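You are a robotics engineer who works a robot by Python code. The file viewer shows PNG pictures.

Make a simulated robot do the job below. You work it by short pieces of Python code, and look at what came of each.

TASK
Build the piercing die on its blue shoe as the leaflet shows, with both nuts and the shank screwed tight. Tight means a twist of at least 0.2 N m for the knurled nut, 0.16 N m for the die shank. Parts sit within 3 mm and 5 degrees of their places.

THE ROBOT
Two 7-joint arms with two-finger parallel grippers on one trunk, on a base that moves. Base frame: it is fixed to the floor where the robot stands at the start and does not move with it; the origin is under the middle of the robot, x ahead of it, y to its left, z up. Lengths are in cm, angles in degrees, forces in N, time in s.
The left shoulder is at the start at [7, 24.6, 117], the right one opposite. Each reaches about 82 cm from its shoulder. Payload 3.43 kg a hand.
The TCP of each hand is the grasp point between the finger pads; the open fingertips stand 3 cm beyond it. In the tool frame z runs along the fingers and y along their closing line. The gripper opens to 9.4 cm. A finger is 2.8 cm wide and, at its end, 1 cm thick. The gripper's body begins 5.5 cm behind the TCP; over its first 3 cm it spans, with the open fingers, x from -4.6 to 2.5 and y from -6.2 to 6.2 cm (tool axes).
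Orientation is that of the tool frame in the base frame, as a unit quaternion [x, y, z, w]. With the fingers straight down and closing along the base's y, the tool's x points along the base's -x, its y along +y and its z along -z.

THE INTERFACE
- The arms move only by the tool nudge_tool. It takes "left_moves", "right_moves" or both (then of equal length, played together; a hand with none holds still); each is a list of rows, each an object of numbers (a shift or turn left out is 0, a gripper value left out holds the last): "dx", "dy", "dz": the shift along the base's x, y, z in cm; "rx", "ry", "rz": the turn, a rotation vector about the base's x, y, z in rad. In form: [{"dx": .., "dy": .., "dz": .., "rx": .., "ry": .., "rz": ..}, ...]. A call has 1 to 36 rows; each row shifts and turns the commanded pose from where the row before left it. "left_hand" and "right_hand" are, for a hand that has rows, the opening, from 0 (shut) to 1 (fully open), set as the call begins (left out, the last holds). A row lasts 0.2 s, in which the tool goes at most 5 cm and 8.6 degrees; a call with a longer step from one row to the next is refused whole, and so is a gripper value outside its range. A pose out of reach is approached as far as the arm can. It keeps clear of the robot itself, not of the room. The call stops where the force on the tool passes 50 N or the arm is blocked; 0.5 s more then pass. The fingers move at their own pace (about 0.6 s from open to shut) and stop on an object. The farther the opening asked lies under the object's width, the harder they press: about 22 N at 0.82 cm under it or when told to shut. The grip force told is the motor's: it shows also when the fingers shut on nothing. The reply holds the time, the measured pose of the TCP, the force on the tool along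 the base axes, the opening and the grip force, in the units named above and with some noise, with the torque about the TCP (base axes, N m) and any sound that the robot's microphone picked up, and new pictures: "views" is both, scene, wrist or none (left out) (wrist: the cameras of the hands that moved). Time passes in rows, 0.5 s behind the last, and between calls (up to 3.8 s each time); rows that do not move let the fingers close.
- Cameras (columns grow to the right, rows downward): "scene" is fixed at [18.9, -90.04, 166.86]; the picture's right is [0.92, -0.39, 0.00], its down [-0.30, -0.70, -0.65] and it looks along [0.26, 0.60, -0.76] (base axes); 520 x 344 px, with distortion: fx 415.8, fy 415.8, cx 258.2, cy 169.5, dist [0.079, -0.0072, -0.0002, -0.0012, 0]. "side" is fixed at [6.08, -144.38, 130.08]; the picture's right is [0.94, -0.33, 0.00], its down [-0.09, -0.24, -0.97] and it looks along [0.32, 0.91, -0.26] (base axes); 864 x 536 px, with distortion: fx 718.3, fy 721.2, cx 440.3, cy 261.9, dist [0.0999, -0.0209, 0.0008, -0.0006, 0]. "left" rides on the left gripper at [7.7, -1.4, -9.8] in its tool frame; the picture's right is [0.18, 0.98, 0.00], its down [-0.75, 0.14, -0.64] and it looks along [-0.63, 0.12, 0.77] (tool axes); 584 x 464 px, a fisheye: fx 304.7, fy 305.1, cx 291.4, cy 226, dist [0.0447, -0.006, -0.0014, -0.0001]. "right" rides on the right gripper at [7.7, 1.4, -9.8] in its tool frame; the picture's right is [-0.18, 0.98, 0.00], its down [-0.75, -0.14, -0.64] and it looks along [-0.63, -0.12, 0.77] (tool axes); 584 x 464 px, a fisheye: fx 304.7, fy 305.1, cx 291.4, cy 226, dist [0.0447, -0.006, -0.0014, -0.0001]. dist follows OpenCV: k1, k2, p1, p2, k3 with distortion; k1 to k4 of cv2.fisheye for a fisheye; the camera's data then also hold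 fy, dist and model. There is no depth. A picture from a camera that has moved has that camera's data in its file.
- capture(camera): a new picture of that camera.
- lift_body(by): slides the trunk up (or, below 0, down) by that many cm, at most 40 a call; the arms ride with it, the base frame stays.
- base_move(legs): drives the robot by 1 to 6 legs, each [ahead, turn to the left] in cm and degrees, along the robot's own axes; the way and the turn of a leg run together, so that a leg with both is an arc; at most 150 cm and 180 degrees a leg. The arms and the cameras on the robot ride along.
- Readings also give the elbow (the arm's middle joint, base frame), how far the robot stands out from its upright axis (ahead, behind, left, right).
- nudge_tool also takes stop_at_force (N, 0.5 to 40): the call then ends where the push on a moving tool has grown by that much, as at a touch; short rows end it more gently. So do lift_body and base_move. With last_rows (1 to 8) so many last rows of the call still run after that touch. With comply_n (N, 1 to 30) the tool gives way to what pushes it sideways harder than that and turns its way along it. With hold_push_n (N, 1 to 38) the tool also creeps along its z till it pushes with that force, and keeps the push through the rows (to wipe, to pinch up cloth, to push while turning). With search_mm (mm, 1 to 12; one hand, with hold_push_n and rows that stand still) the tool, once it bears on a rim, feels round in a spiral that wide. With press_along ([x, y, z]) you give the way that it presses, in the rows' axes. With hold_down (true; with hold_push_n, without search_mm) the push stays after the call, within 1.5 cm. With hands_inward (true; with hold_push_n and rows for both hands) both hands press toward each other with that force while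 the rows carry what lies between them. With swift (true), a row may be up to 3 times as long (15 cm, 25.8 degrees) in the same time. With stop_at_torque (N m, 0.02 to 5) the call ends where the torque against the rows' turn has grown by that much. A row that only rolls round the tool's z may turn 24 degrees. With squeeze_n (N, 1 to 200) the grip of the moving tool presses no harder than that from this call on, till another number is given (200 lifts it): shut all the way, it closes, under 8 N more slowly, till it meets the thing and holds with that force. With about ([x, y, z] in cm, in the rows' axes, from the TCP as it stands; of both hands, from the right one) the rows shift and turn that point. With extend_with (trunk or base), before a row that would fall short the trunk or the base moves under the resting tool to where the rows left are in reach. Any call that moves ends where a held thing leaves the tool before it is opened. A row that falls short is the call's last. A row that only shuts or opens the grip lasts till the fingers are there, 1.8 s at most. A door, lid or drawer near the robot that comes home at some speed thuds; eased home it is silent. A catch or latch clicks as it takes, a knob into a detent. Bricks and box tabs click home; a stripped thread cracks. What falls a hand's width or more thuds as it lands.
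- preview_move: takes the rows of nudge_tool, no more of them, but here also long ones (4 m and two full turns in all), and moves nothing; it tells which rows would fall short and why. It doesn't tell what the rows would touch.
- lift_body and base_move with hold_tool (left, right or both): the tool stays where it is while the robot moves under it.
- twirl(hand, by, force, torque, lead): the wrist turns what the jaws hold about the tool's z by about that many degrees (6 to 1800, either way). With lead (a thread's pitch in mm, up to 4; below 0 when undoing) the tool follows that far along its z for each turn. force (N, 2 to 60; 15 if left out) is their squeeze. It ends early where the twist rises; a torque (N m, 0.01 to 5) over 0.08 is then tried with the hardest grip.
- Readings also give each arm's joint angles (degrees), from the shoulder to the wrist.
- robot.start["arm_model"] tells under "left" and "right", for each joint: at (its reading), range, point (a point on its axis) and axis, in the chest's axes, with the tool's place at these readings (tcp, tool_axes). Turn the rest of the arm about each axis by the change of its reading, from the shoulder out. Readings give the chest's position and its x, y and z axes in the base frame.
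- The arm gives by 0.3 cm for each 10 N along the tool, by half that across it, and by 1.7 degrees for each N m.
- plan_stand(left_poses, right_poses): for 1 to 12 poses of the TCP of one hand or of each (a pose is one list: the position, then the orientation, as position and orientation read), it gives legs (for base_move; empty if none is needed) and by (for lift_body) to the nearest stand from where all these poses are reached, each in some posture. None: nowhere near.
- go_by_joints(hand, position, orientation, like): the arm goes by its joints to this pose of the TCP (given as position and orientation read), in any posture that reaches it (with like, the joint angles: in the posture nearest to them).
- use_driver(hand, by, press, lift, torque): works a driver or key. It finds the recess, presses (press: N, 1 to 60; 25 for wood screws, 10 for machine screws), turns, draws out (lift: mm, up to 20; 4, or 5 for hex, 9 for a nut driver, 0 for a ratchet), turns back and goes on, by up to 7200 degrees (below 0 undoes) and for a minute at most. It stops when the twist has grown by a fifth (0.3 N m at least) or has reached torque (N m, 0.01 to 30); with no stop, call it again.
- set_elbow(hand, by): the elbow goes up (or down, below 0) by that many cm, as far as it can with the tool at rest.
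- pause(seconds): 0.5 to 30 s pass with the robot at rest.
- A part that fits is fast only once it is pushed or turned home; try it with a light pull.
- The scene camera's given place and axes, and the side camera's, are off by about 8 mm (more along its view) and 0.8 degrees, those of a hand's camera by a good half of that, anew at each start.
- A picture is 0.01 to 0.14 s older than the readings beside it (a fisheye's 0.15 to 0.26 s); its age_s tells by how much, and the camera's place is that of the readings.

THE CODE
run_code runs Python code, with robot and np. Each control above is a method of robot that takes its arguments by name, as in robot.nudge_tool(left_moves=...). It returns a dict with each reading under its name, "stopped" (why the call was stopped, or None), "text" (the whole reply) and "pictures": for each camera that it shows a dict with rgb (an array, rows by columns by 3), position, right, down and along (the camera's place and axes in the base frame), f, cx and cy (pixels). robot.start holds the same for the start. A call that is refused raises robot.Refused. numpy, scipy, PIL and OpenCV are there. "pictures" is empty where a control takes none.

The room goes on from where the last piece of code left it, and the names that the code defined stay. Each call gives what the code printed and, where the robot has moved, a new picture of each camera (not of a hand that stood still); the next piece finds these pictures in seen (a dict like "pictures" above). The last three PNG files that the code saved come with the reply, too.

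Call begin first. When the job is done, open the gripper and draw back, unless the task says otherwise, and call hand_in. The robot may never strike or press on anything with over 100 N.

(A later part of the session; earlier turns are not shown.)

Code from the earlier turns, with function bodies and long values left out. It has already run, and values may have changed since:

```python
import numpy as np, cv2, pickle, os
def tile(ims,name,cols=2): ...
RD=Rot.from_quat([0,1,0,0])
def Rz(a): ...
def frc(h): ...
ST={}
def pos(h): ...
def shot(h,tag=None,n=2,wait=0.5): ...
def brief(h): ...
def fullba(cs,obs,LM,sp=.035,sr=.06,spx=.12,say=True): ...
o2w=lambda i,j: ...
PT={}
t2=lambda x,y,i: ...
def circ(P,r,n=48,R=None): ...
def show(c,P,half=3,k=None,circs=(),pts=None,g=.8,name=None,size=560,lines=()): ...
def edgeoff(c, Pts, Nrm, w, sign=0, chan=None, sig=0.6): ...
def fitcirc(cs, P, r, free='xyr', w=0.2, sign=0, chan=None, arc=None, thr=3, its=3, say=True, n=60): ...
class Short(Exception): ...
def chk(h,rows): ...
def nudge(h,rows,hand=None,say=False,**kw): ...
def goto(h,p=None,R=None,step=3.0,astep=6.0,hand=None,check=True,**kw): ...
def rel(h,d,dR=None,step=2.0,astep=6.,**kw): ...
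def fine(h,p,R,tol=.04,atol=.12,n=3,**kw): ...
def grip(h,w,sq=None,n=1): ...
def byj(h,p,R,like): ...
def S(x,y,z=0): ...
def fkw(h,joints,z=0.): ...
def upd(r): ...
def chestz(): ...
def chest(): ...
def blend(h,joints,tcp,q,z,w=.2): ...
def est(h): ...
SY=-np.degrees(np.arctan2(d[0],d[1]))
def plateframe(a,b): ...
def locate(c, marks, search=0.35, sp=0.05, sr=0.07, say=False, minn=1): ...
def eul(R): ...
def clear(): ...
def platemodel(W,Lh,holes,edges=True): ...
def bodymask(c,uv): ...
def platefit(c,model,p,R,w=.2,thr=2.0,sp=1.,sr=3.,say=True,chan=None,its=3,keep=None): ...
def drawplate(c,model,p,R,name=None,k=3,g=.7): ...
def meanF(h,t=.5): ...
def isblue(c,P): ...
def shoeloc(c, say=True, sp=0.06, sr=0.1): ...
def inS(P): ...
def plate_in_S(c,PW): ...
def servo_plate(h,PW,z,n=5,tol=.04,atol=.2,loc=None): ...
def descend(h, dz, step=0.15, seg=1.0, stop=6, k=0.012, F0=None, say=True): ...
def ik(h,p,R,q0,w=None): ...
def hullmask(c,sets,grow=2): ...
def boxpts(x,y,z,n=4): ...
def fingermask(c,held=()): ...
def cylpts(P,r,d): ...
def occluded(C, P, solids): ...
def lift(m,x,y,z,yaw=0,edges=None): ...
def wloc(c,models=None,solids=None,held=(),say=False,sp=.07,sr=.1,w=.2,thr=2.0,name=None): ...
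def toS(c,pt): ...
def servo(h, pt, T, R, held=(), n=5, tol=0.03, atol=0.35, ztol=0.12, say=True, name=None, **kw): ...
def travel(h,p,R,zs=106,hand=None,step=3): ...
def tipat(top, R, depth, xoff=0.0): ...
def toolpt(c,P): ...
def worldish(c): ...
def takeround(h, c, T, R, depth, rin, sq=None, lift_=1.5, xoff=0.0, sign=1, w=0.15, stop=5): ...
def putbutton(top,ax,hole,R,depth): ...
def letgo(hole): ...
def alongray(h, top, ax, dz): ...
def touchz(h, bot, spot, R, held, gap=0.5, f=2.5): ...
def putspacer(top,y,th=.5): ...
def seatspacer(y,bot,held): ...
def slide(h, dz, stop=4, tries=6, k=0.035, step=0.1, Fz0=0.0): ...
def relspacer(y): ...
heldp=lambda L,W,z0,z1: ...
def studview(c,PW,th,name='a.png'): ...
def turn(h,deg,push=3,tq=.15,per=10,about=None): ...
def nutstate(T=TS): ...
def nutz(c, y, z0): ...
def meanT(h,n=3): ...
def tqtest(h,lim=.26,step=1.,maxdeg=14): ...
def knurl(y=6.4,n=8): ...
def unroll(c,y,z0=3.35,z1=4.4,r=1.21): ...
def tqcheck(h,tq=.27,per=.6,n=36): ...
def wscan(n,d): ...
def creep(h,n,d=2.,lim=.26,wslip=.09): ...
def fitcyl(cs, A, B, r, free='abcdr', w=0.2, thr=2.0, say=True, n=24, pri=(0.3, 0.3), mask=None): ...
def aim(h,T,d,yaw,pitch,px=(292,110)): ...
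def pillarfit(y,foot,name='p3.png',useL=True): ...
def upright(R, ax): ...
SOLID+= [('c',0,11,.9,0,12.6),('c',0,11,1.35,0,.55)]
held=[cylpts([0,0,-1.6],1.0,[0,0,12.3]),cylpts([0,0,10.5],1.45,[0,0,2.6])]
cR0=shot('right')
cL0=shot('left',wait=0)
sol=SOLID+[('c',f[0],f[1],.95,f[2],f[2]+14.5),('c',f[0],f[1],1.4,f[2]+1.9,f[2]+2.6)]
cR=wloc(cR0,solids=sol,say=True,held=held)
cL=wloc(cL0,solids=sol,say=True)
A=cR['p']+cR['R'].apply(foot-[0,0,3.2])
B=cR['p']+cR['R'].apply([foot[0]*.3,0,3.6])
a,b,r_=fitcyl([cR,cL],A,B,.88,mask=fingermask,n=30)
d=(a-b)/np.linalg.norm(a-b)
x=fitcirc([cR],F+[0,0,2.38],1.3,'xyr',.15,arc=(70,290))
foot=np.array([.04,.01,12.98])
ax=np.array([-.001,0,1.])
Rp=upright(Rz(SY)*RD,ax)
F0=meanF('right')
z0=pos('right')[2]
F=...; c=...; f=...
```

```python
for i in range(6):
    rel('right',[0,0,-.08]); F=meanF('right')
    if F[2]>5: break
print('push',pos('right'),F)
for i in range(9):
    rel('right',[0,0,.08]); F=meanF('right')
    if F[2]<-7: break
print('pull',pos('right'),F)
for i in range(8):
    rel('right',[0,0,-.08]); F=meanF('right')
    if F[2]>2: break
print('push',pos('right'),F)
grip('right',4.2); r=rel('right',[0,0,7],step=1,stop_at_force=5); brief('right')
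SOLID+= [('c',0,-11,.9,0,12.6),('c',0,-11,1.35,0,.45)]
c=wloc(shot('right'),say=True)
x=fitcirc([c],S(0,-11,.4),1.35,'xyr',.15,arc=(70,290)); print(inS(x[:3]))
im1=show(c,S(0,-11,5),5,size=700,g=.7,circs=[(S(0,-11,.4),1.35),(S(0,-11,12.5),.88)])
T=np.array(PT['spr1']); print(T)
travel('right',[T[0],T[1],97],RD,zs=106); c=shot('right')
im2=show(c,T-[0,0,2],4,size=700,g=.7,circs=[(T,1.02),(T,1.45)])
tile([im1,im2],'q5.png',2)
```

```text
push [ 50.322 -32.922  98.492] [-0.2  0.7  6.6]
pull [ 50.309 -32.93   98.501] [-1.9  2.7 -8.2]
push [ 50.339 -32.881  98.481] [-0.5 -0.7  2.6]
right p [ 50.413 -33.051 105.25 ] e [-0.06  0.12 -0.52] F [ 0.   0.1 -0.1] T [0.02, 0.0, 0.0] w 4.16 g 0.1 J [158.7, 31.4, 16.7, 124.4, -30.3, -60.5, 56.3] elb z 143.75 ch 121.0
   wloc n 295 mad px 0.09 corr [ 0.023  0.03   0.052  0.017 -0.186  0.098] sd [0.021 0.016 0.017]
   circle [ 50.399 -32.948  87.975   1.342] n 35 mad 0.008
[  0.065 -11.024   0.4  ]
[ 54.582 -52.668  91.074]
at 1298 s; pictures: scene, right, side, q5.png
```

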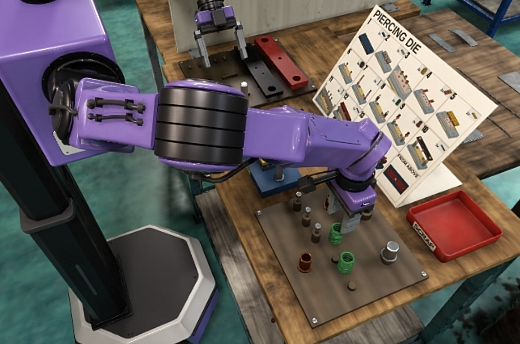

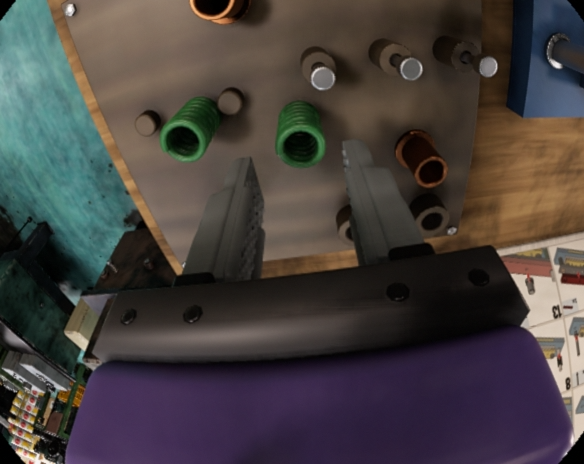

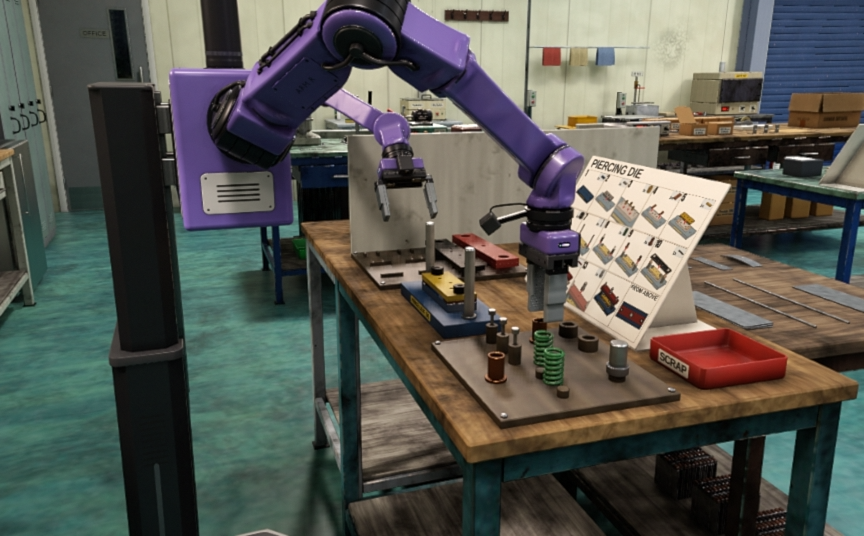

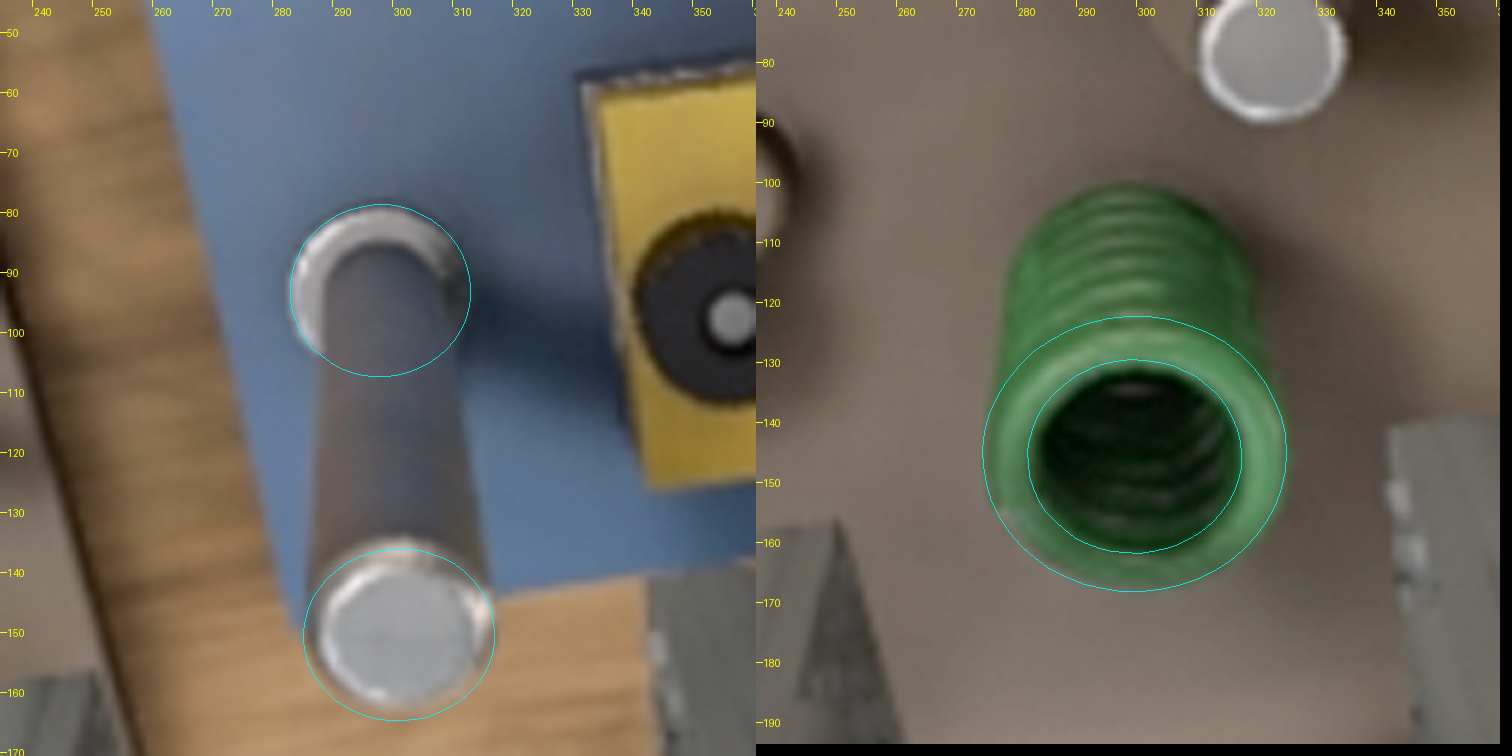

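```python
x=fitcirc([c],T-[0,0,.1],.97,'xyr',.15,sign=1); 
xo=fitcirc([c],[x[0],x[1],86.4],1.43,'xy',.2,arc=(120,240)); 
T=np.array([x[0],x[1],91.05])
top,axs,k,xx=takeround('right',c,T-[0,0,.1],RD,1.3,.97)
print(top,axs,ST['right_opening'] if 'right_opening' in ST else '')
show(k,xx[:3]-[0,0,1.5],3.5,size=800,g=.7,circs=[(xx[:3],xx[3]),(xx[:3]-[0,0,4.55],1.42)],name='q6.png');
```

```text
circle [ 54.677 -52.632  90.974   1.005] n 60 mad 0.015
   circle [ 54.66  -52.649  86.4     1.43 ] n 20 mad 0.009
right p [ 54.661 -52.617  92.515] e [ 0.05 -0.11  0.02] F [-0.2  0.4  0.8] T [0.02, 0.0, 0.0] w 2.86 g 22.0 J [142.0, 53.1, 3.2, 103.0, -48.7, -55.7, 31.6] elb z 132.79 ch 120.97
right p [ 54.73  -52.633  94.007] e [ 0.   -0.16 -0.04] F [ 0.  -0.8 -1.1] T [-0.01, -0.01, -0.02] w 2.86 g 21.9 J [145.1, 52.8, 2.1, 103.7, -47.1, -57.6, 31.7] elb z 133.91 ch 120.97
   circle [ 0.016  0.058 -1.587  1.011] n 57 mad 0.020
   top [-0.013  0.058  1.587] axis [ 0.002 -0.     1.   ]
[-0.013  0.058  1.587] [ 0.002 -0.     1.   ]
at 1303 s; pictures: scene, right, side, q6.png
```

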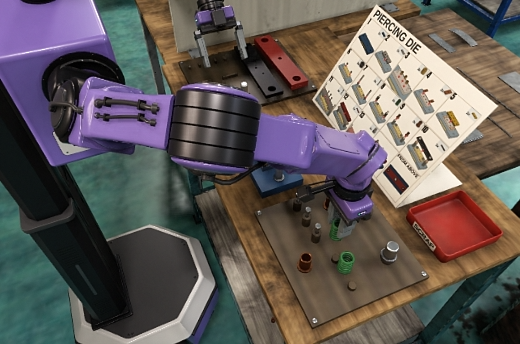

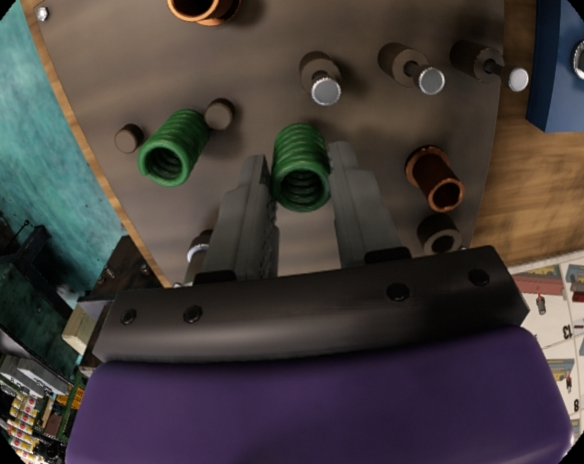

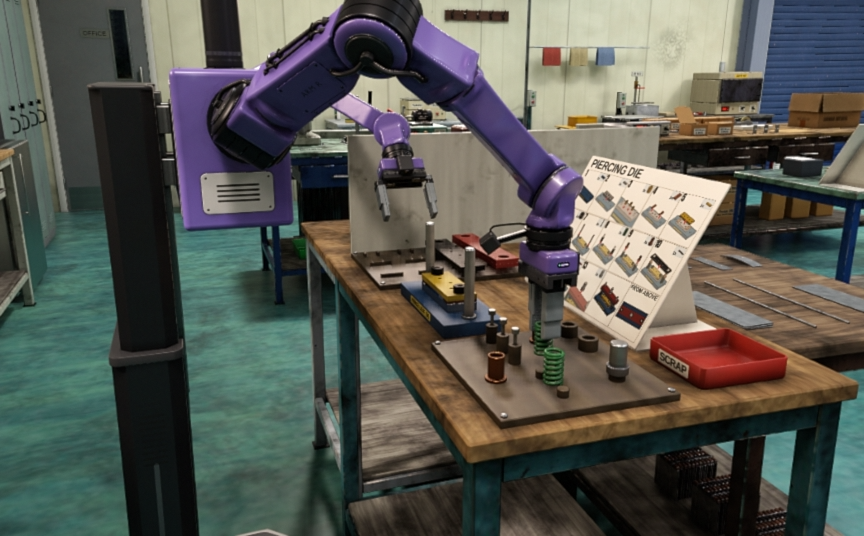

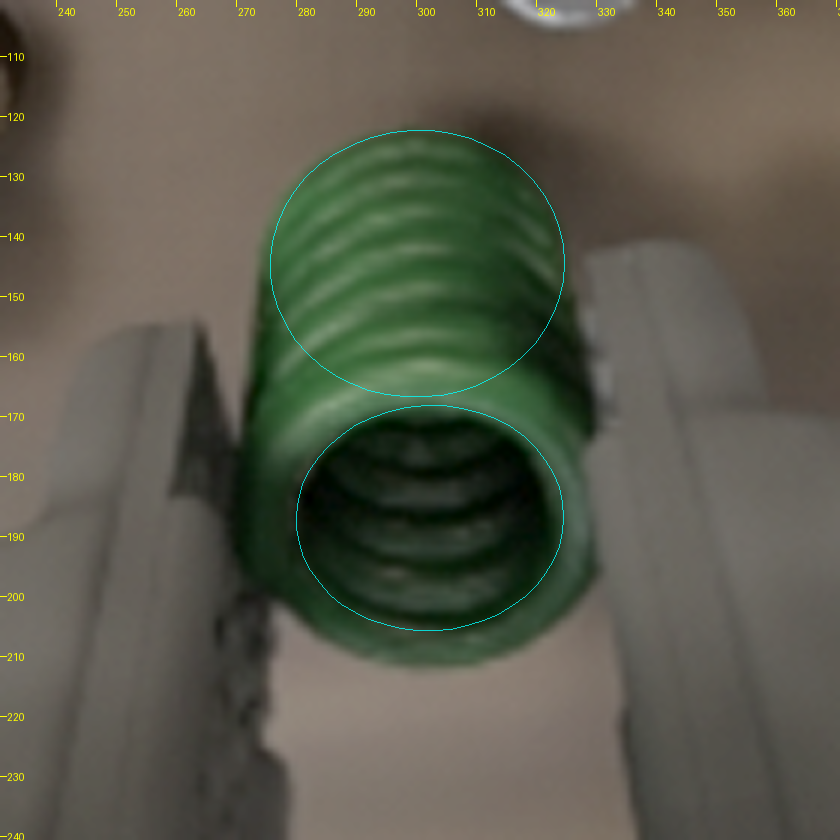

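```python
bot=np.array([-.0,.015,6.28]); Rp=upright(Rz(SY)*RD,axs)
held=[cylpts([0,0,1.4],1.55,[0,0,5.0])]
travel('right',S(0,11,13.6)-Rp.apply(bot),Rp,zs=109)
c,e=servo('right',bot,[0,11,12.95],Rp,held=held,tol=.05)
cL=wloc(shot('left'),say=True)
B=c['p']+c['R'].apply(bot)
a,b,r_=fitcyl([cL,c],S(0,11,4),S(0,11,11.5),.88,mask=fingermask,n=30); print(inS(a),inS(b))
tile([show(cL,S(0,11,12),4,size=800,g=.7,circs=[(B,1.42),(S(0,11,12.3),.88)]).rotate(180),show(c,S(0,11,12),4,size=800,g=.7,circs=[(B,1.42),(S(0,11,12.3),.88)])],'q7.png',2)
```

```text
err [-0.007 -0.145  0.717] ang [0.11 0.06 0.09] n 297 mad 0.11 corr [-0.064 -0.026  0.037]
   err [-0.01   0.037 -0.012] ang [0.07 0.12 0.09] n 295 mad 0.12 corr [-0.078 -0.048  0.06 ]
   wloc n 323 mad px 0.15 corr [-0.005 -0.088  0.083  0.152 -0.253  0.064] sd [0.023 0.019 0.023]
   cyl [ 50.447 -10.954  91.575] [ 50.42  -10.958  99.075] r 0.898 n 109 mad 0.015
[-0.036 10.969  4.   ] [-0.063 10.965 11.5  ]
at 1312 s; pictures: scene, right, side, q7.png
```

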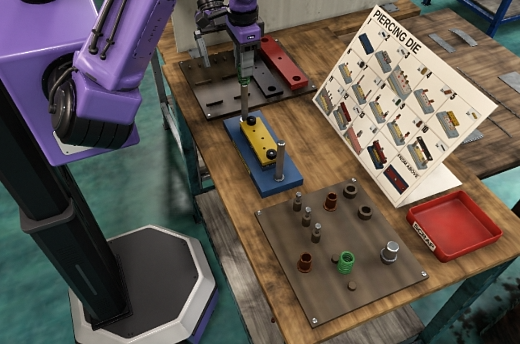

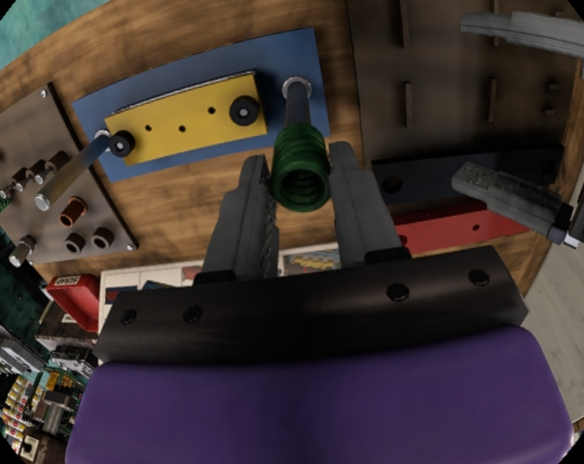

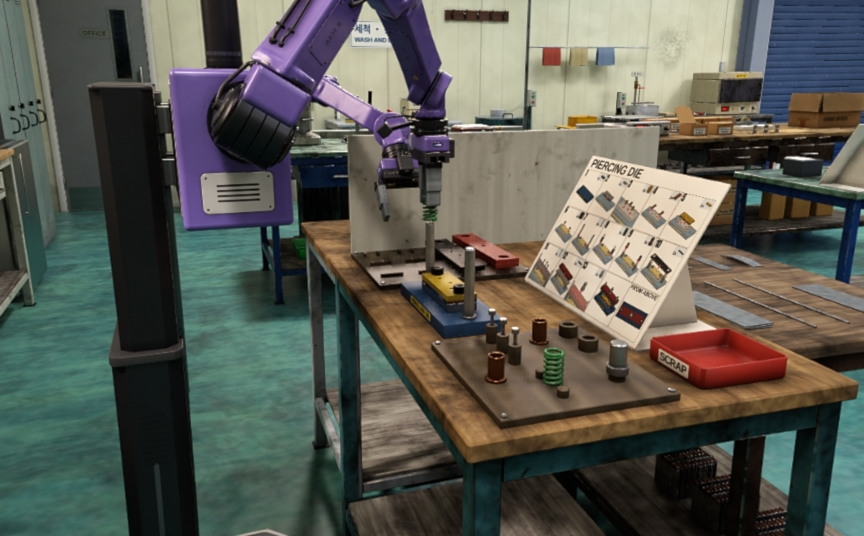

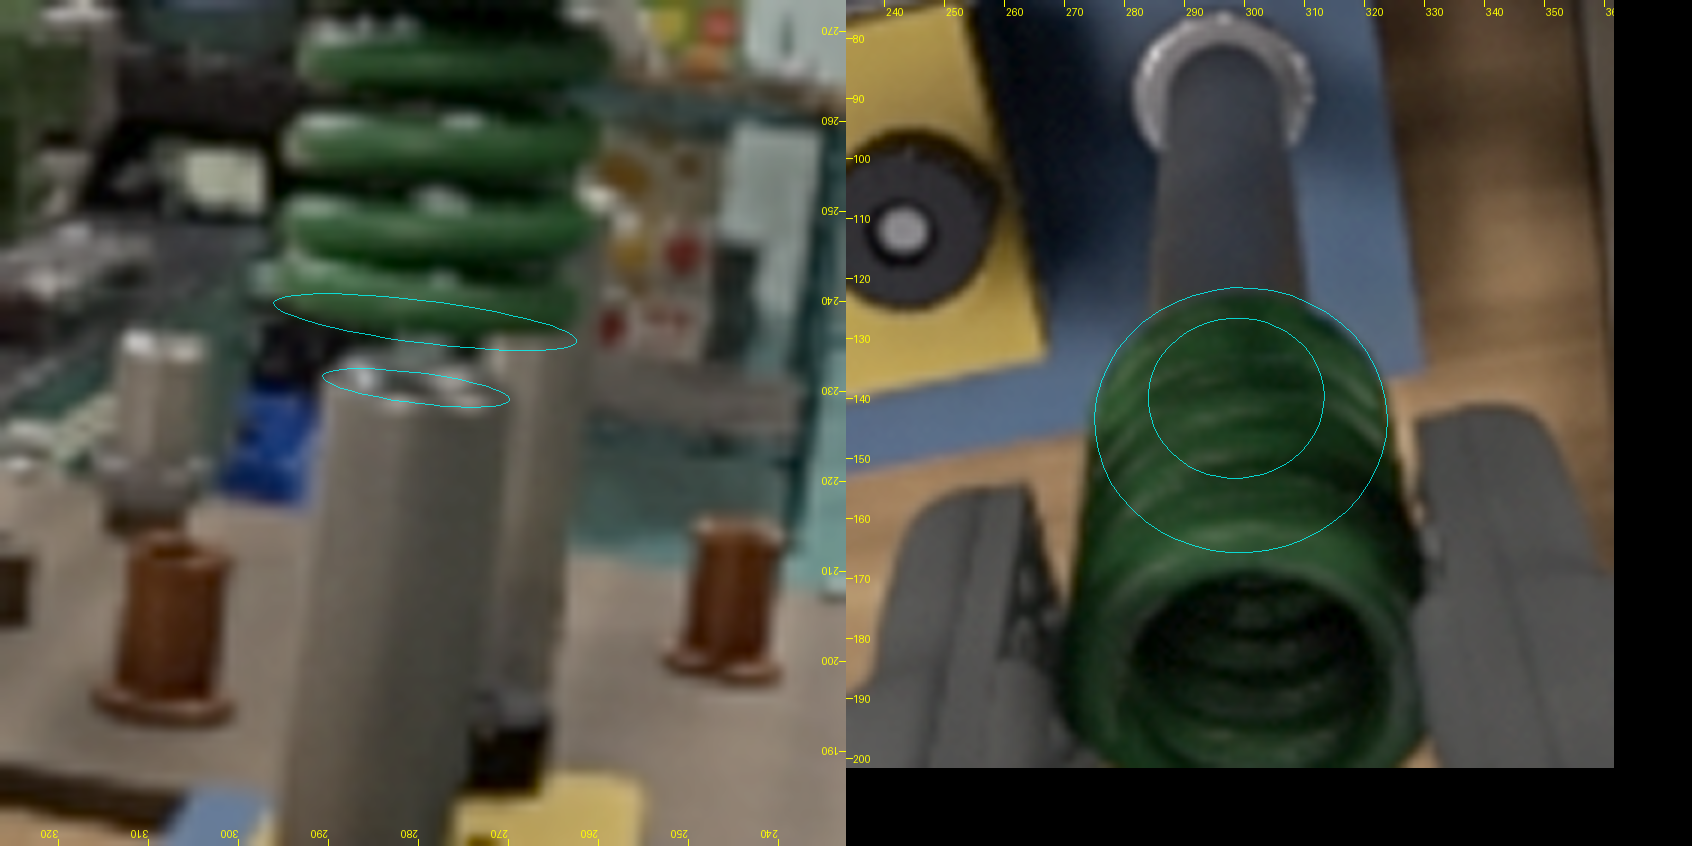

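```python
r=rel('right',[-.06,-.03,0]); r=rel('right',[0,0,-1.2],step=.1,stop_at_force=3); brief('right')
if not r['stopped']:
    r=descend('right',10.0,step=.4,seg=2.5,stop=4,k=.02)
c=wloc(shot('right'),held=held); print(toS(c,bot))
cL=wloc(shot('left'),say=True)
show(cL,S(0,11,7),8,size=900,g=.7).rotate(180).save('q8.png')
```

```text
right p [ 50.505 -10.896 105.511] e [-0.2  -0.08 -0.65] F [ 0.9 -0.6 -0.5] T [0.04, 0.01, -0.01] w 2.85 g 21.4 J [147.3, -0.6, 40.7, 107.3, -11.6, -58.2, 70.9] elb z 144.14 ch 120.99
   z 102.99 F [ 0.1  0.9 -0.8] T [0.02, 0.02, -0.05]
   z 100.49 F [ 0.1  0.3 -0.9] T [-0.01, 0.01, -0.01]
   z 98.03 F [-0.3 -0.4 -0.1] T [0.03, -0.05, 0.01]
   z 95.39 F [-0.1  0.1 -0.9] T [-0.01, 0.04, -0.01]
[-0.058 11.036  1.65 ]
   wloc n 272 mad px 0.13 corr [ 0.002 -0.073  0.064  0.047 -0.23   0.075] sd [0.026 0.02  0.024]
at 1324 s; pictures: scene, right, side, q8.png
```

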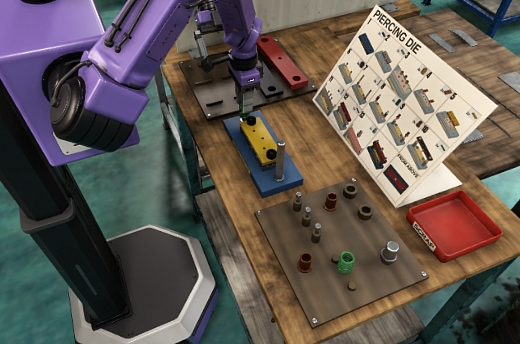

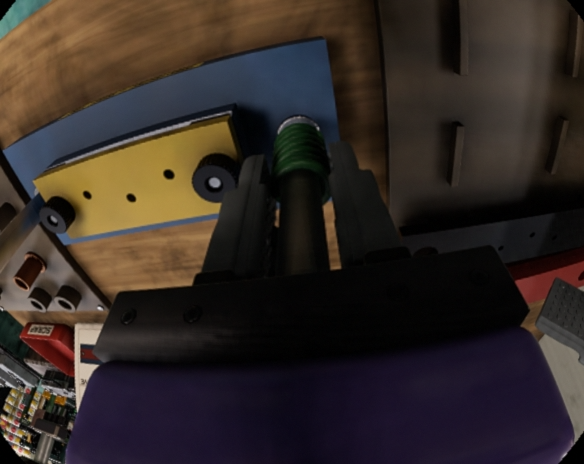

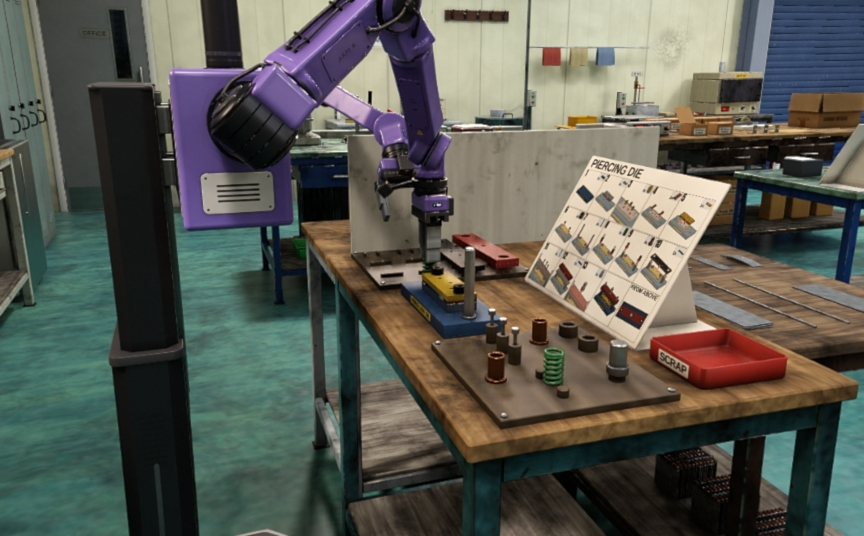

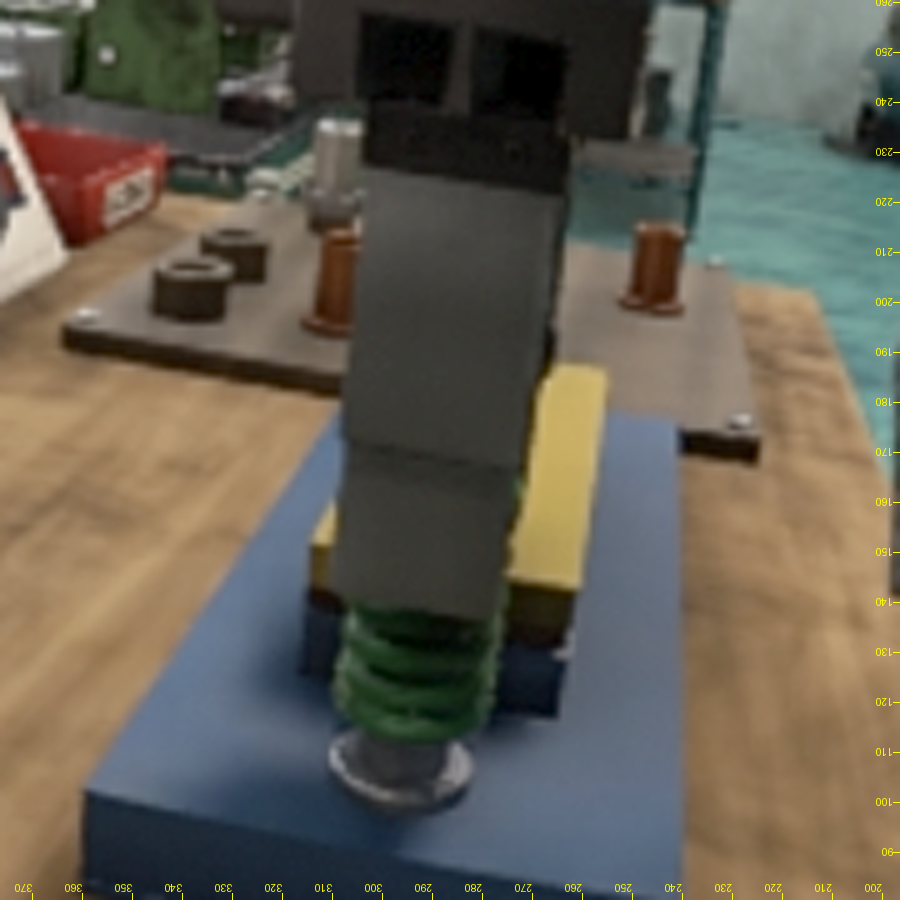

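```python
r=rel('right',[0,0,-1.25],step=.08,stop_at_force=2.5); brief('right')
c=wloc(shot('right'),held=held); print(toS(c,bot))
if r['stopped']: rel('right',[0,0,.1])
grip('right',3.5); 
r=rel('right',[0,0,10],step=1.2,stop_at_force=5); brief('right')
SOLID+=[('c',0,11,1.45,0,5.25)]
cL=wloc(shot('left'),say=True)
im1=show(cL,S(0,11,4),5,size=700,g=.7,circs=[(S(0,11,5.05),1.43),(S(0,11,.55),1.43)]).rotate(180)
T=np.array(PT['spr2']); print(T)
travel('right',[T[0],T[1],97],RD,zs=106,hand=4.2/9.4); c=shot('right')
x=fitcirc([c],[T[0]+.08,T[1],90.97],1.0,'xyr',.15,sign=1); 
im2=show(c,T-[0,0,2],4,size=700,g=.7,circs=[(x[:3],x[3])])
tile([im1,im2],'q9.png',2)
```

```text
>> stopped in row 15 (right hand): the force on the tool changed by as much as was asked; the commanded pose now lies on the row's line, as far along as the tool got
right p [ 50.441 -10.888  94.484] e [-0.15 -0.18 -0.58] F [-0.8 -0.4  0.1] T [0.05, -0.02, -0.02] w 2.85 g 21.6 J [135.3, -9.4, 34.2, 106.2, -21.1, -40.9, 69.3] elb z 139.26 ch 120.97
[-0.099 11.018  0.737]
right p [ 50.475 -10.897 104.532] e [-0.24 -0.09 -0.6 ] F [-0.2  0.2  0. ] T [-0.02, -0.02, -0.02] w 3.46 g 0.1 J [146.4, -1.2, 40.3, 107.5, -12.6, -56.7, 70.8] elb z 143.94 ch 120.95
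   wloc n 319 mad px 0.13 corr [-0.04  -0.095  0.055  0.143 -0.175  0.069] sd [0.022 0.019 0.021]
[ 52.795 -59.336  90.915]
   circle [ 52.896 -59.28   90.97    1.003] n 59 mad 0.014
at 1343 s; pictures: scene, right, side, q9.png
```

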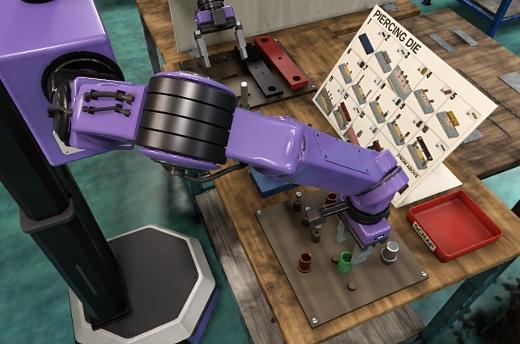

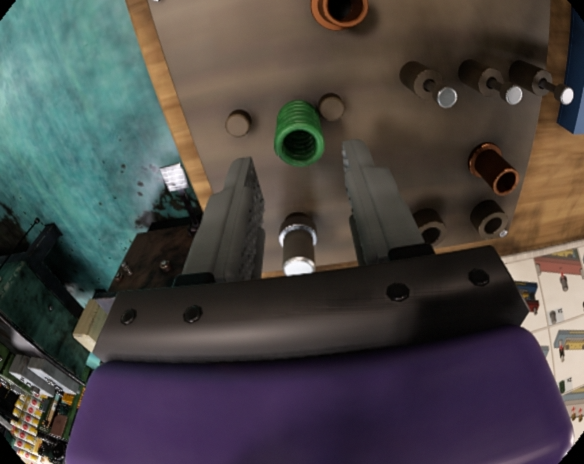

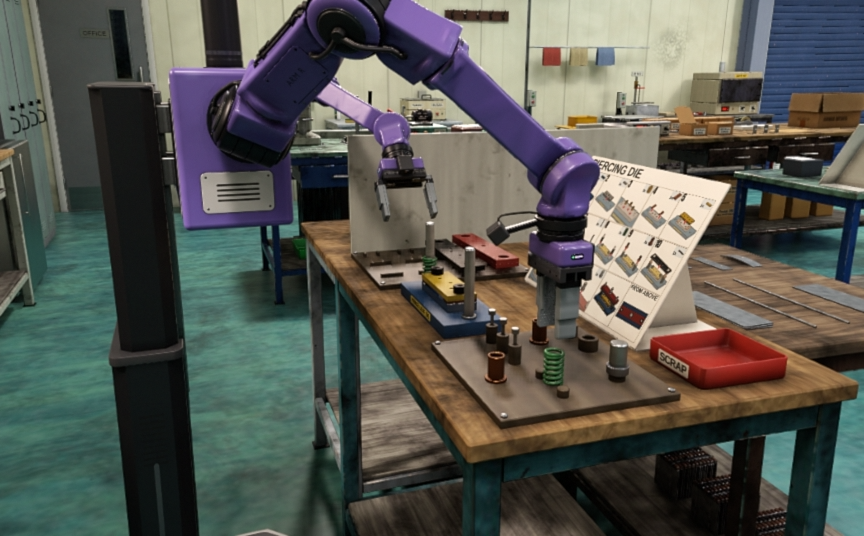

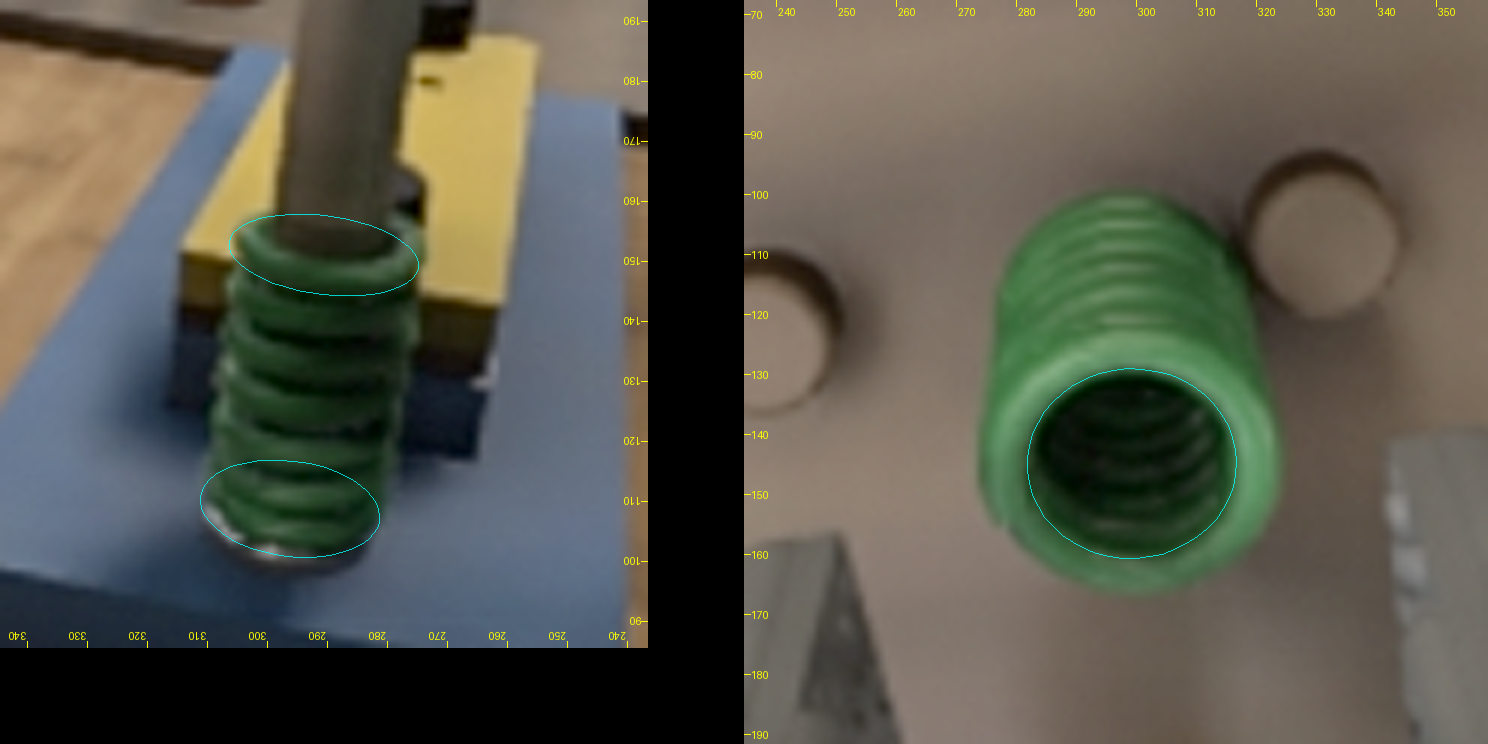

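```python
T=np.array([x[0],x[1],91.05])
top,axs,k,xx=takeround('right',c,T-[0,0,.1],RD,1.15,1.0)
L=4.7; bot=top+axs*L; bot[1]=.015; print(bot)
xo=fitcirc([k],xx[:3]-[0,0,4.55],1.42,'xy',.2,arc=(120,240))
Rp=upright(Rz(SY)*RD,axs); held=[cylpts([0,0,1.4],1.55,[0,0,5.1])]
travel('right',S(0,-11,13.6)-Rp.apply(bot),Rp,zs=109)
c,e=servo('right',bot,[-.02,-11,12.95],Rp,held=held,tol=.05)
B=c['p']+c['R'].apply(bot)
show(c,S(0,-11,12),4,size=800,g=.7,circs=[(B+[0,0,.15],1.42),(S(0,-11,12.3),.88)],name='q10.png');
```

```text
right p [ 52.822 -59.293  92.784] e [-0.26  0.22 -0.02] F [-0.4  0.6  0.4] T [-0.01, 0.03, 0.0] w 2.79 g 22.4 J [148.0, 53.1, -8.8, 98.7, -41.4, -53.7, 17.1] elb z 133.89 ch 121.07
right p [ 52.865 -59.33   94.226] e [-0.26  0.19 -0.02] F [-0.3 -0.2 -0.9] T [0.0, 0.0, -0.01] w 2.79 g 21.9 J [150.8, 52.4, -10.0, 99.3, -39.9, -55.4, 17.0] elb z 134.61 ch 121.07
   circle [ 0.072  0.007 -1.857  1.056] n 53 mad 0.014
   top [-0.078  0.017  1.857] axis [-0.004  0.005  1.   ]
[-0.095  0.015  6.557]
   circle [ 0.021 -0.016 -6.407  1.42 ] n 20 mad 0.011
   err [0.104 0.068 0.608] ang [ 0.08  0.2  -0.  ] n 302 mad 0.09 corr [-0.064  0.029 -0.026]
   err [ 0.035 -0.059 -0.034] ang [ 0.06  0.24 -0.01] n 297 mad 0.09 corr [-0.023 -0.007 -0.013]
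   err [-0.051 -0.    -0.037] ang [-0.14 -0.2  -0.01] n 292 mad 0.10 corr [0.01  0.006 0.009]
   err [-0.002  0.003  0.03 ] ang [-0.12 -0.29  0.01] n 291 mad 0.10 corr [ 0.008  0.025 -0.018]
at 1358 s; pictures: scene, right, side, q10.png
```

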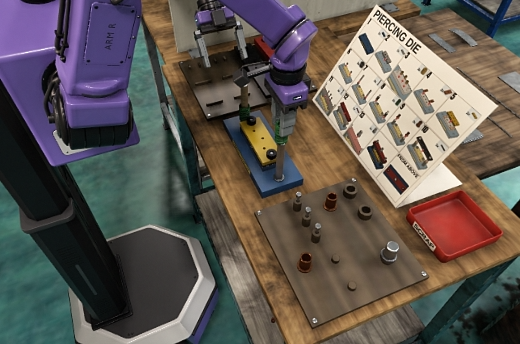

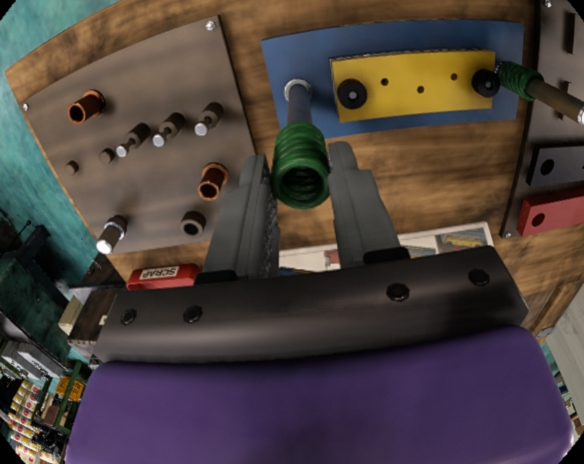

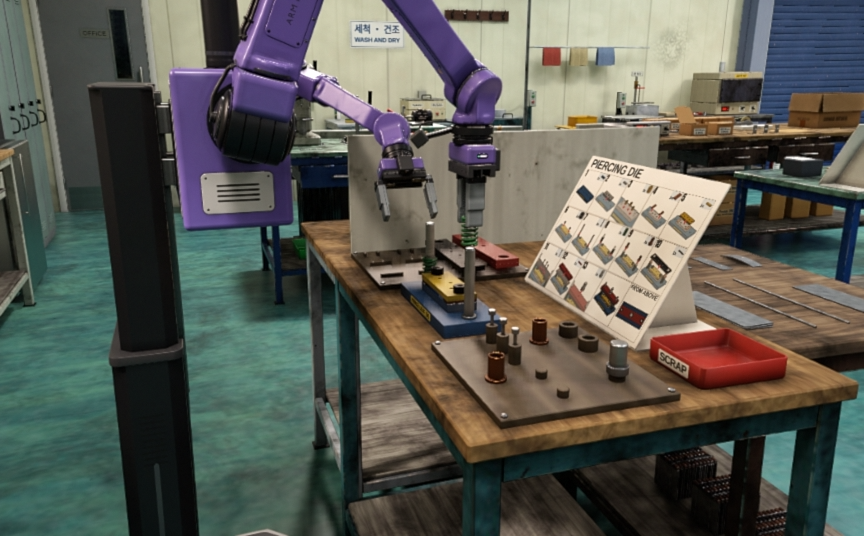

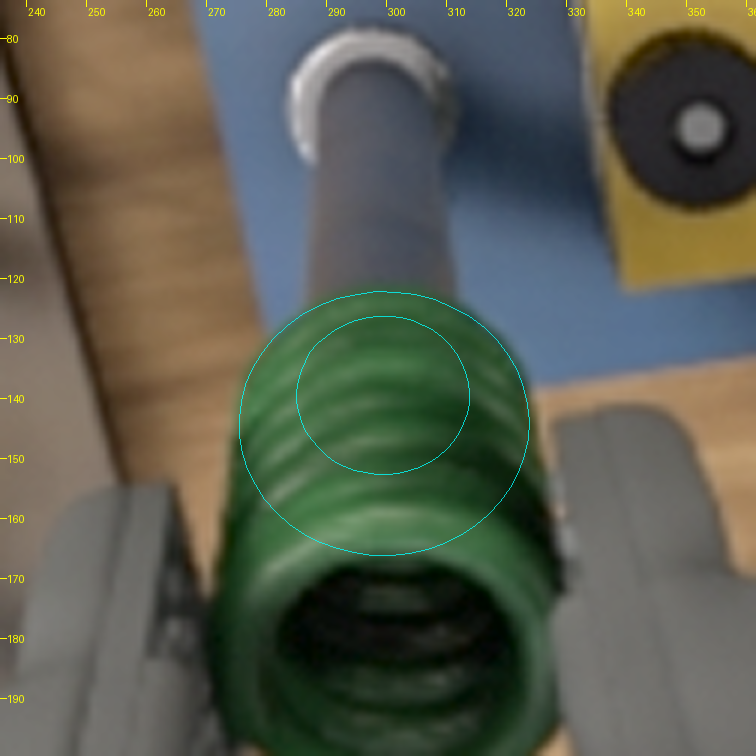

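```python
r=rel('right',[0,0,-1.2],step=.1,stop_at_force=3); brief('right')
assert not r['stopped']
r=descend('right',10.0,step=.4,seg=2.5,stop=4,k=.02)
assert not r['stopped']
r=rel('right',[0,0,-1.5],step=.08,stop_at_force=2.5); brief('right')
c=wloc(shot('right'),held=held); print(toS(c,bot))
assert toS(c,bot)[2]<.9
if r['stopped']: rel('right',[0,0,.1])
grip('right',3.5); 
r=rel('right',[0,0,10],step=1.2,stop_at_force=5); brief('right')
SOLID+=[('c',0,-11,1.45,0,5.25)]
c=wloc(shot('right'),say=True)
im1=show(c,S(0,-11,4),5,size=700,g=.7,circs=[(S(0,-11,5.05),1.43),(S(0,-11,.55),1.43)])
T=np.array(PT['bush2']); print(T)
travel('right',[T[0],T[1],95],RD,zs=106,hand=3.8/9.4); c=shot('right')
x=fitcirc([c],[T[0]+.08,T[1],89.95],.94,'xyr',.15,sign=1); 
xo=fitcirc([c],[x[0],x[1],86.5],1.55,'xyr',.2,arc=(60,300)); 
im2=show(c,T-[0,0,2],4,size=700,g=.7,circs=[(x[:3],x[3]),(xo[:3],xo[3])])
tile([im1,im2],'q11.png',2)
```

```text
right p [ 50.284 -32.897 105.973] e [-0.26  0.61 -0.48] F [ 0.5 -0.1 -0.3] T [0.01, 0.0, -0.01] w 2.79 g 22.1 J [164.5, 8.4, 6.2, 124.2, -1.7, -49.7, 28.6] elb z 148.04 ch 121.08
   z 103.44 F [ 0.3  0.3 -0.5] T [-0.02, 0.01, 0.04]
   z 100.93 F [-0.3 -0.8  0.5] T [-0.02, 0.0, -0.02]
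   z 98.38 F [-0.3 -0.4 -0.5] T [-0.01, -0.02, 0.02]
   z 95.85 F [ 0.3  0.5 -1.1] T [-0.01, 0.0, -0.03]
   >> stopped in row 18 (right hand): the force on the tool changed by as much as was asked; the commanded pose now lies on the row's line, as far along as the tool got
right p [ 50.282 -32.844  94.614] e [-0.19  0.62 -0.44] F [0.  0.2 1.1] T [-0.02, -0.01, 0.0] w 2.79 g 22.6 J [145.4, 4.6, 4.7, 122.9, -9.1, -28.1, 24.0] elb z 143.06 ch 121.07
[  0.038 -10.988   0.486]
right p [ 50.259 -32.914 104.689] e [-0.19  0.61 -0.46] F [ 0.5  0.2 -1.2] T [0.01, -0.01, 0.02] w 3.5 g 0.2 J [162.7, 7.5, 5.7, 124.5, -1.7, -46.9, 27.0] elb z 147.64 ch 121.08
   wloc n 295 mad px 0.10 corr [-0.047 -0.013 -0.045  0.003 -0.052  0.074] sd [0.018 0.016 0.017]
[ 58.259 -44.29   89.859]
   circle [ 58.239 -44.332  89.95    0.991] n 55 mad 0.006
   circle [ 58.244 -44.289  86.5     1.578] n 36 mad 0.014
at 1387 s; pictures: scene, right, side, q11.png
```

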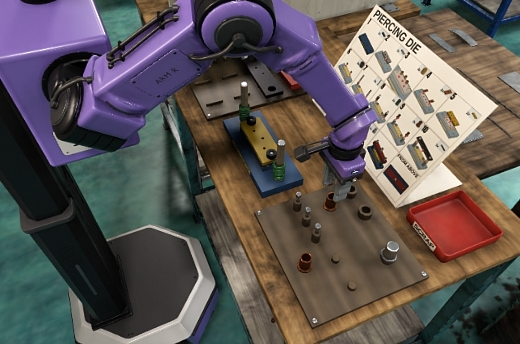

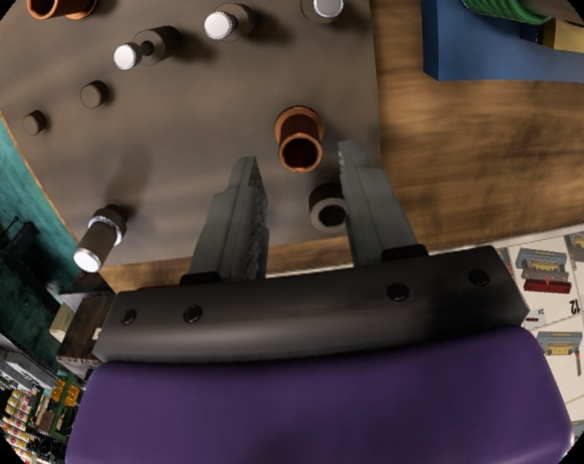

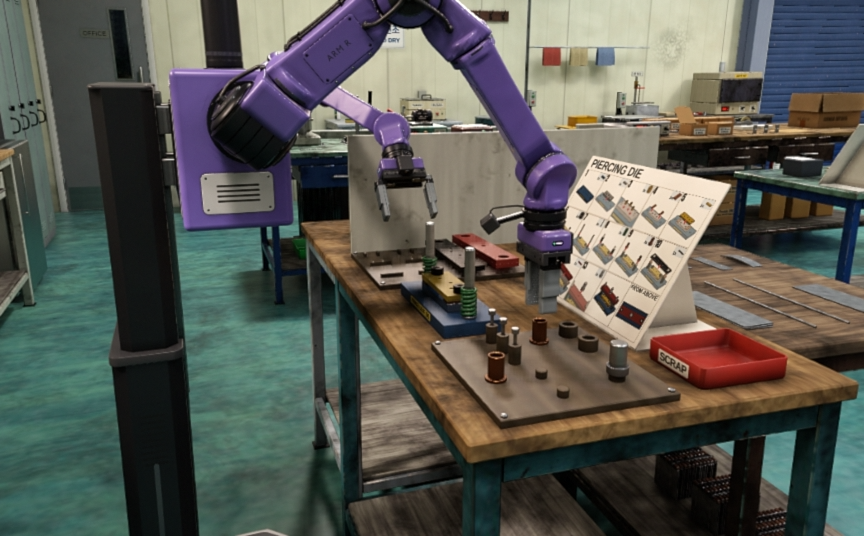

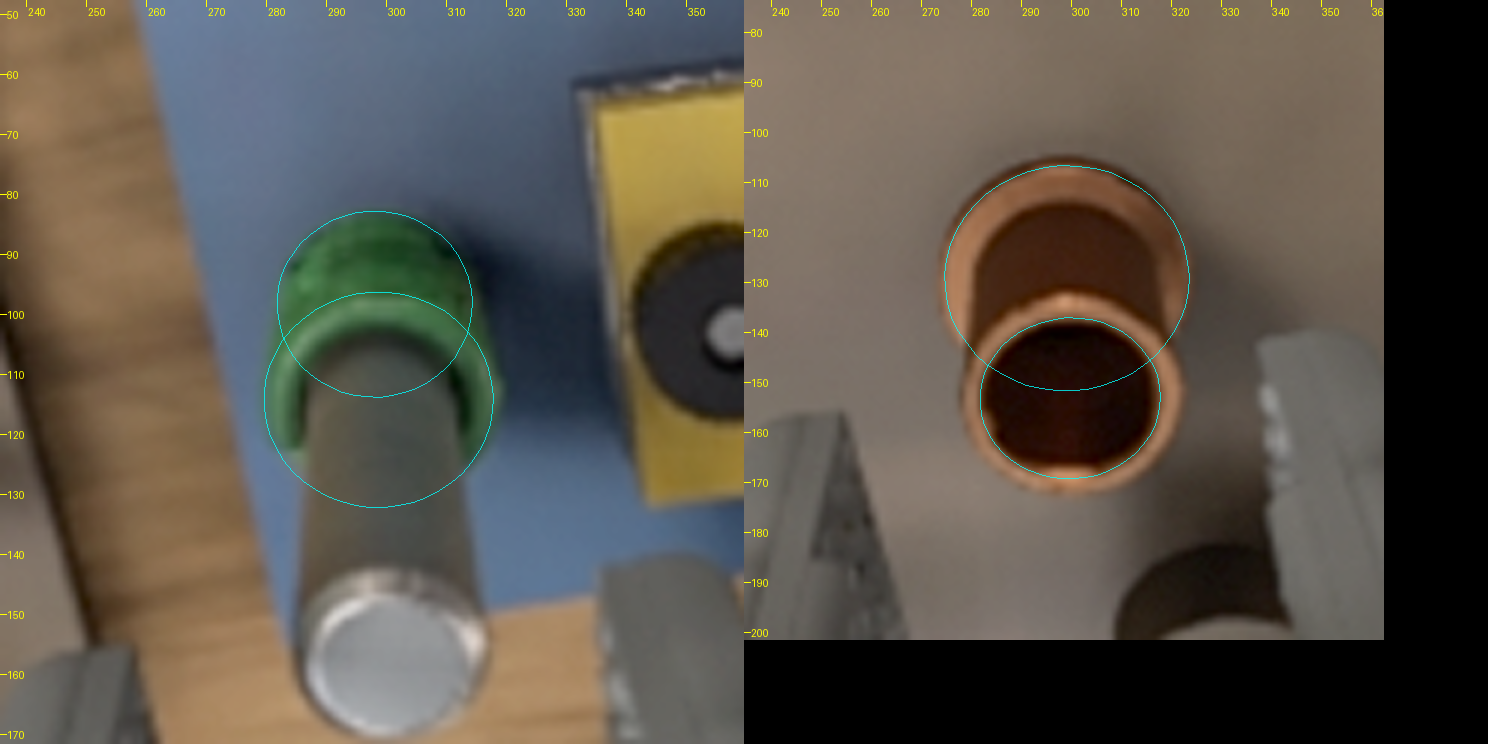

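```python
T=np.array([x[0],x[1]+.02,89.95])
top,axs,k,xx=takeround('right',c,T,RD,2.0,.98)
xo=fitcirc([k],xx[:3]-[0,0,3.4],1.6,'xyr',.2,arc=(60,300))
L=3.72; bot=top+axs*L; print(bot)
im1=show(k,xx[:3]-[0,0,1.5],3,size=700,g=.7,circs=[(xx[:3],xx[3]),(xo[:3],xo[3])])
Rp=upright(Rz(SY)*RD,axs); held=[cylpts([0,0,.8],1.3,[0,0,4]),cylpts([0,0,4.2],1.7,[0,0,.7])]
travel('right',S(0,11,13.6)-Rp.apply(bot),Rp,zs=108)
c,e=servo('right',bot,[-.04,10.98,12.9],Rp,held=held,tol=.04)
cL=wloc(shot('left'),say=True)
B=c['p']+c['R'].apply(bot)
tile([im1,show(cL,S(0,11,13),3.5,size=700,g=.7,circs=[(B,1.6),(B+[0,0,.35],1.6),(S(-.04,10.98,12.3),.88)]).rotate(180)],'q12.png',2)
```

```text
right p [ 58.199 -44.219  90.927] e [-0.04  0.46  0.04] F [-0.4  1.   0.8] T [0.03, 0.0, -0.02] w 2.31 g 21.8 J [131.8, 19.2, -2.1, 100.1, -11.9, -37.2, 12.3] elb z 136.97 ch 121.02
right p [ 58.292 -44.203  92.497] e [-0.05  0.38 -0.  ] F [-0.3  0.3 -1.8] T [0.02, -0.01, 0.01] w 2.31 g 22.4 J [134.3, 19.1, -2.4, 100.9, -11.2, -39.0, 12.7] elb z 137.9 ch 121.02
   circle [ 0.076  0.009 -0.978  0.991] n 58 mad 0.012
   top [-0.083  0.01   0.978] axis [-0.007  0.001  1.   ]
   circle [-0.006 -0.099 -4.378  1.54 ] n 34 mad 0.043
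[-0.108  0.014  4.698]
   err [-0.073  0.043  0.768] ang [ 0.01  0.16 -0.07] n 289 mad 0.10 corr [-0.068 -0.082  0.088]
   err [ 0.03  -0.08   0.032] ang [-0.02  0.12 -0.08] n 286 mad 0.10 corr [-0.067 -0.07   0.106]
   err [ 0.004  0.022 -0.024] ang [ 0.01  0.14 -0.06] n 286 mad 0.11 corr [-0.04  -0.034  0.142]
   wloc n 318 mad px 0.13 corr [-0.012 -0.089  0.086  0.187 -0.273  0.124] sd [0.023 0.019 0.023]
at 1403 s; pictures: scene, right, side, q12.png
```

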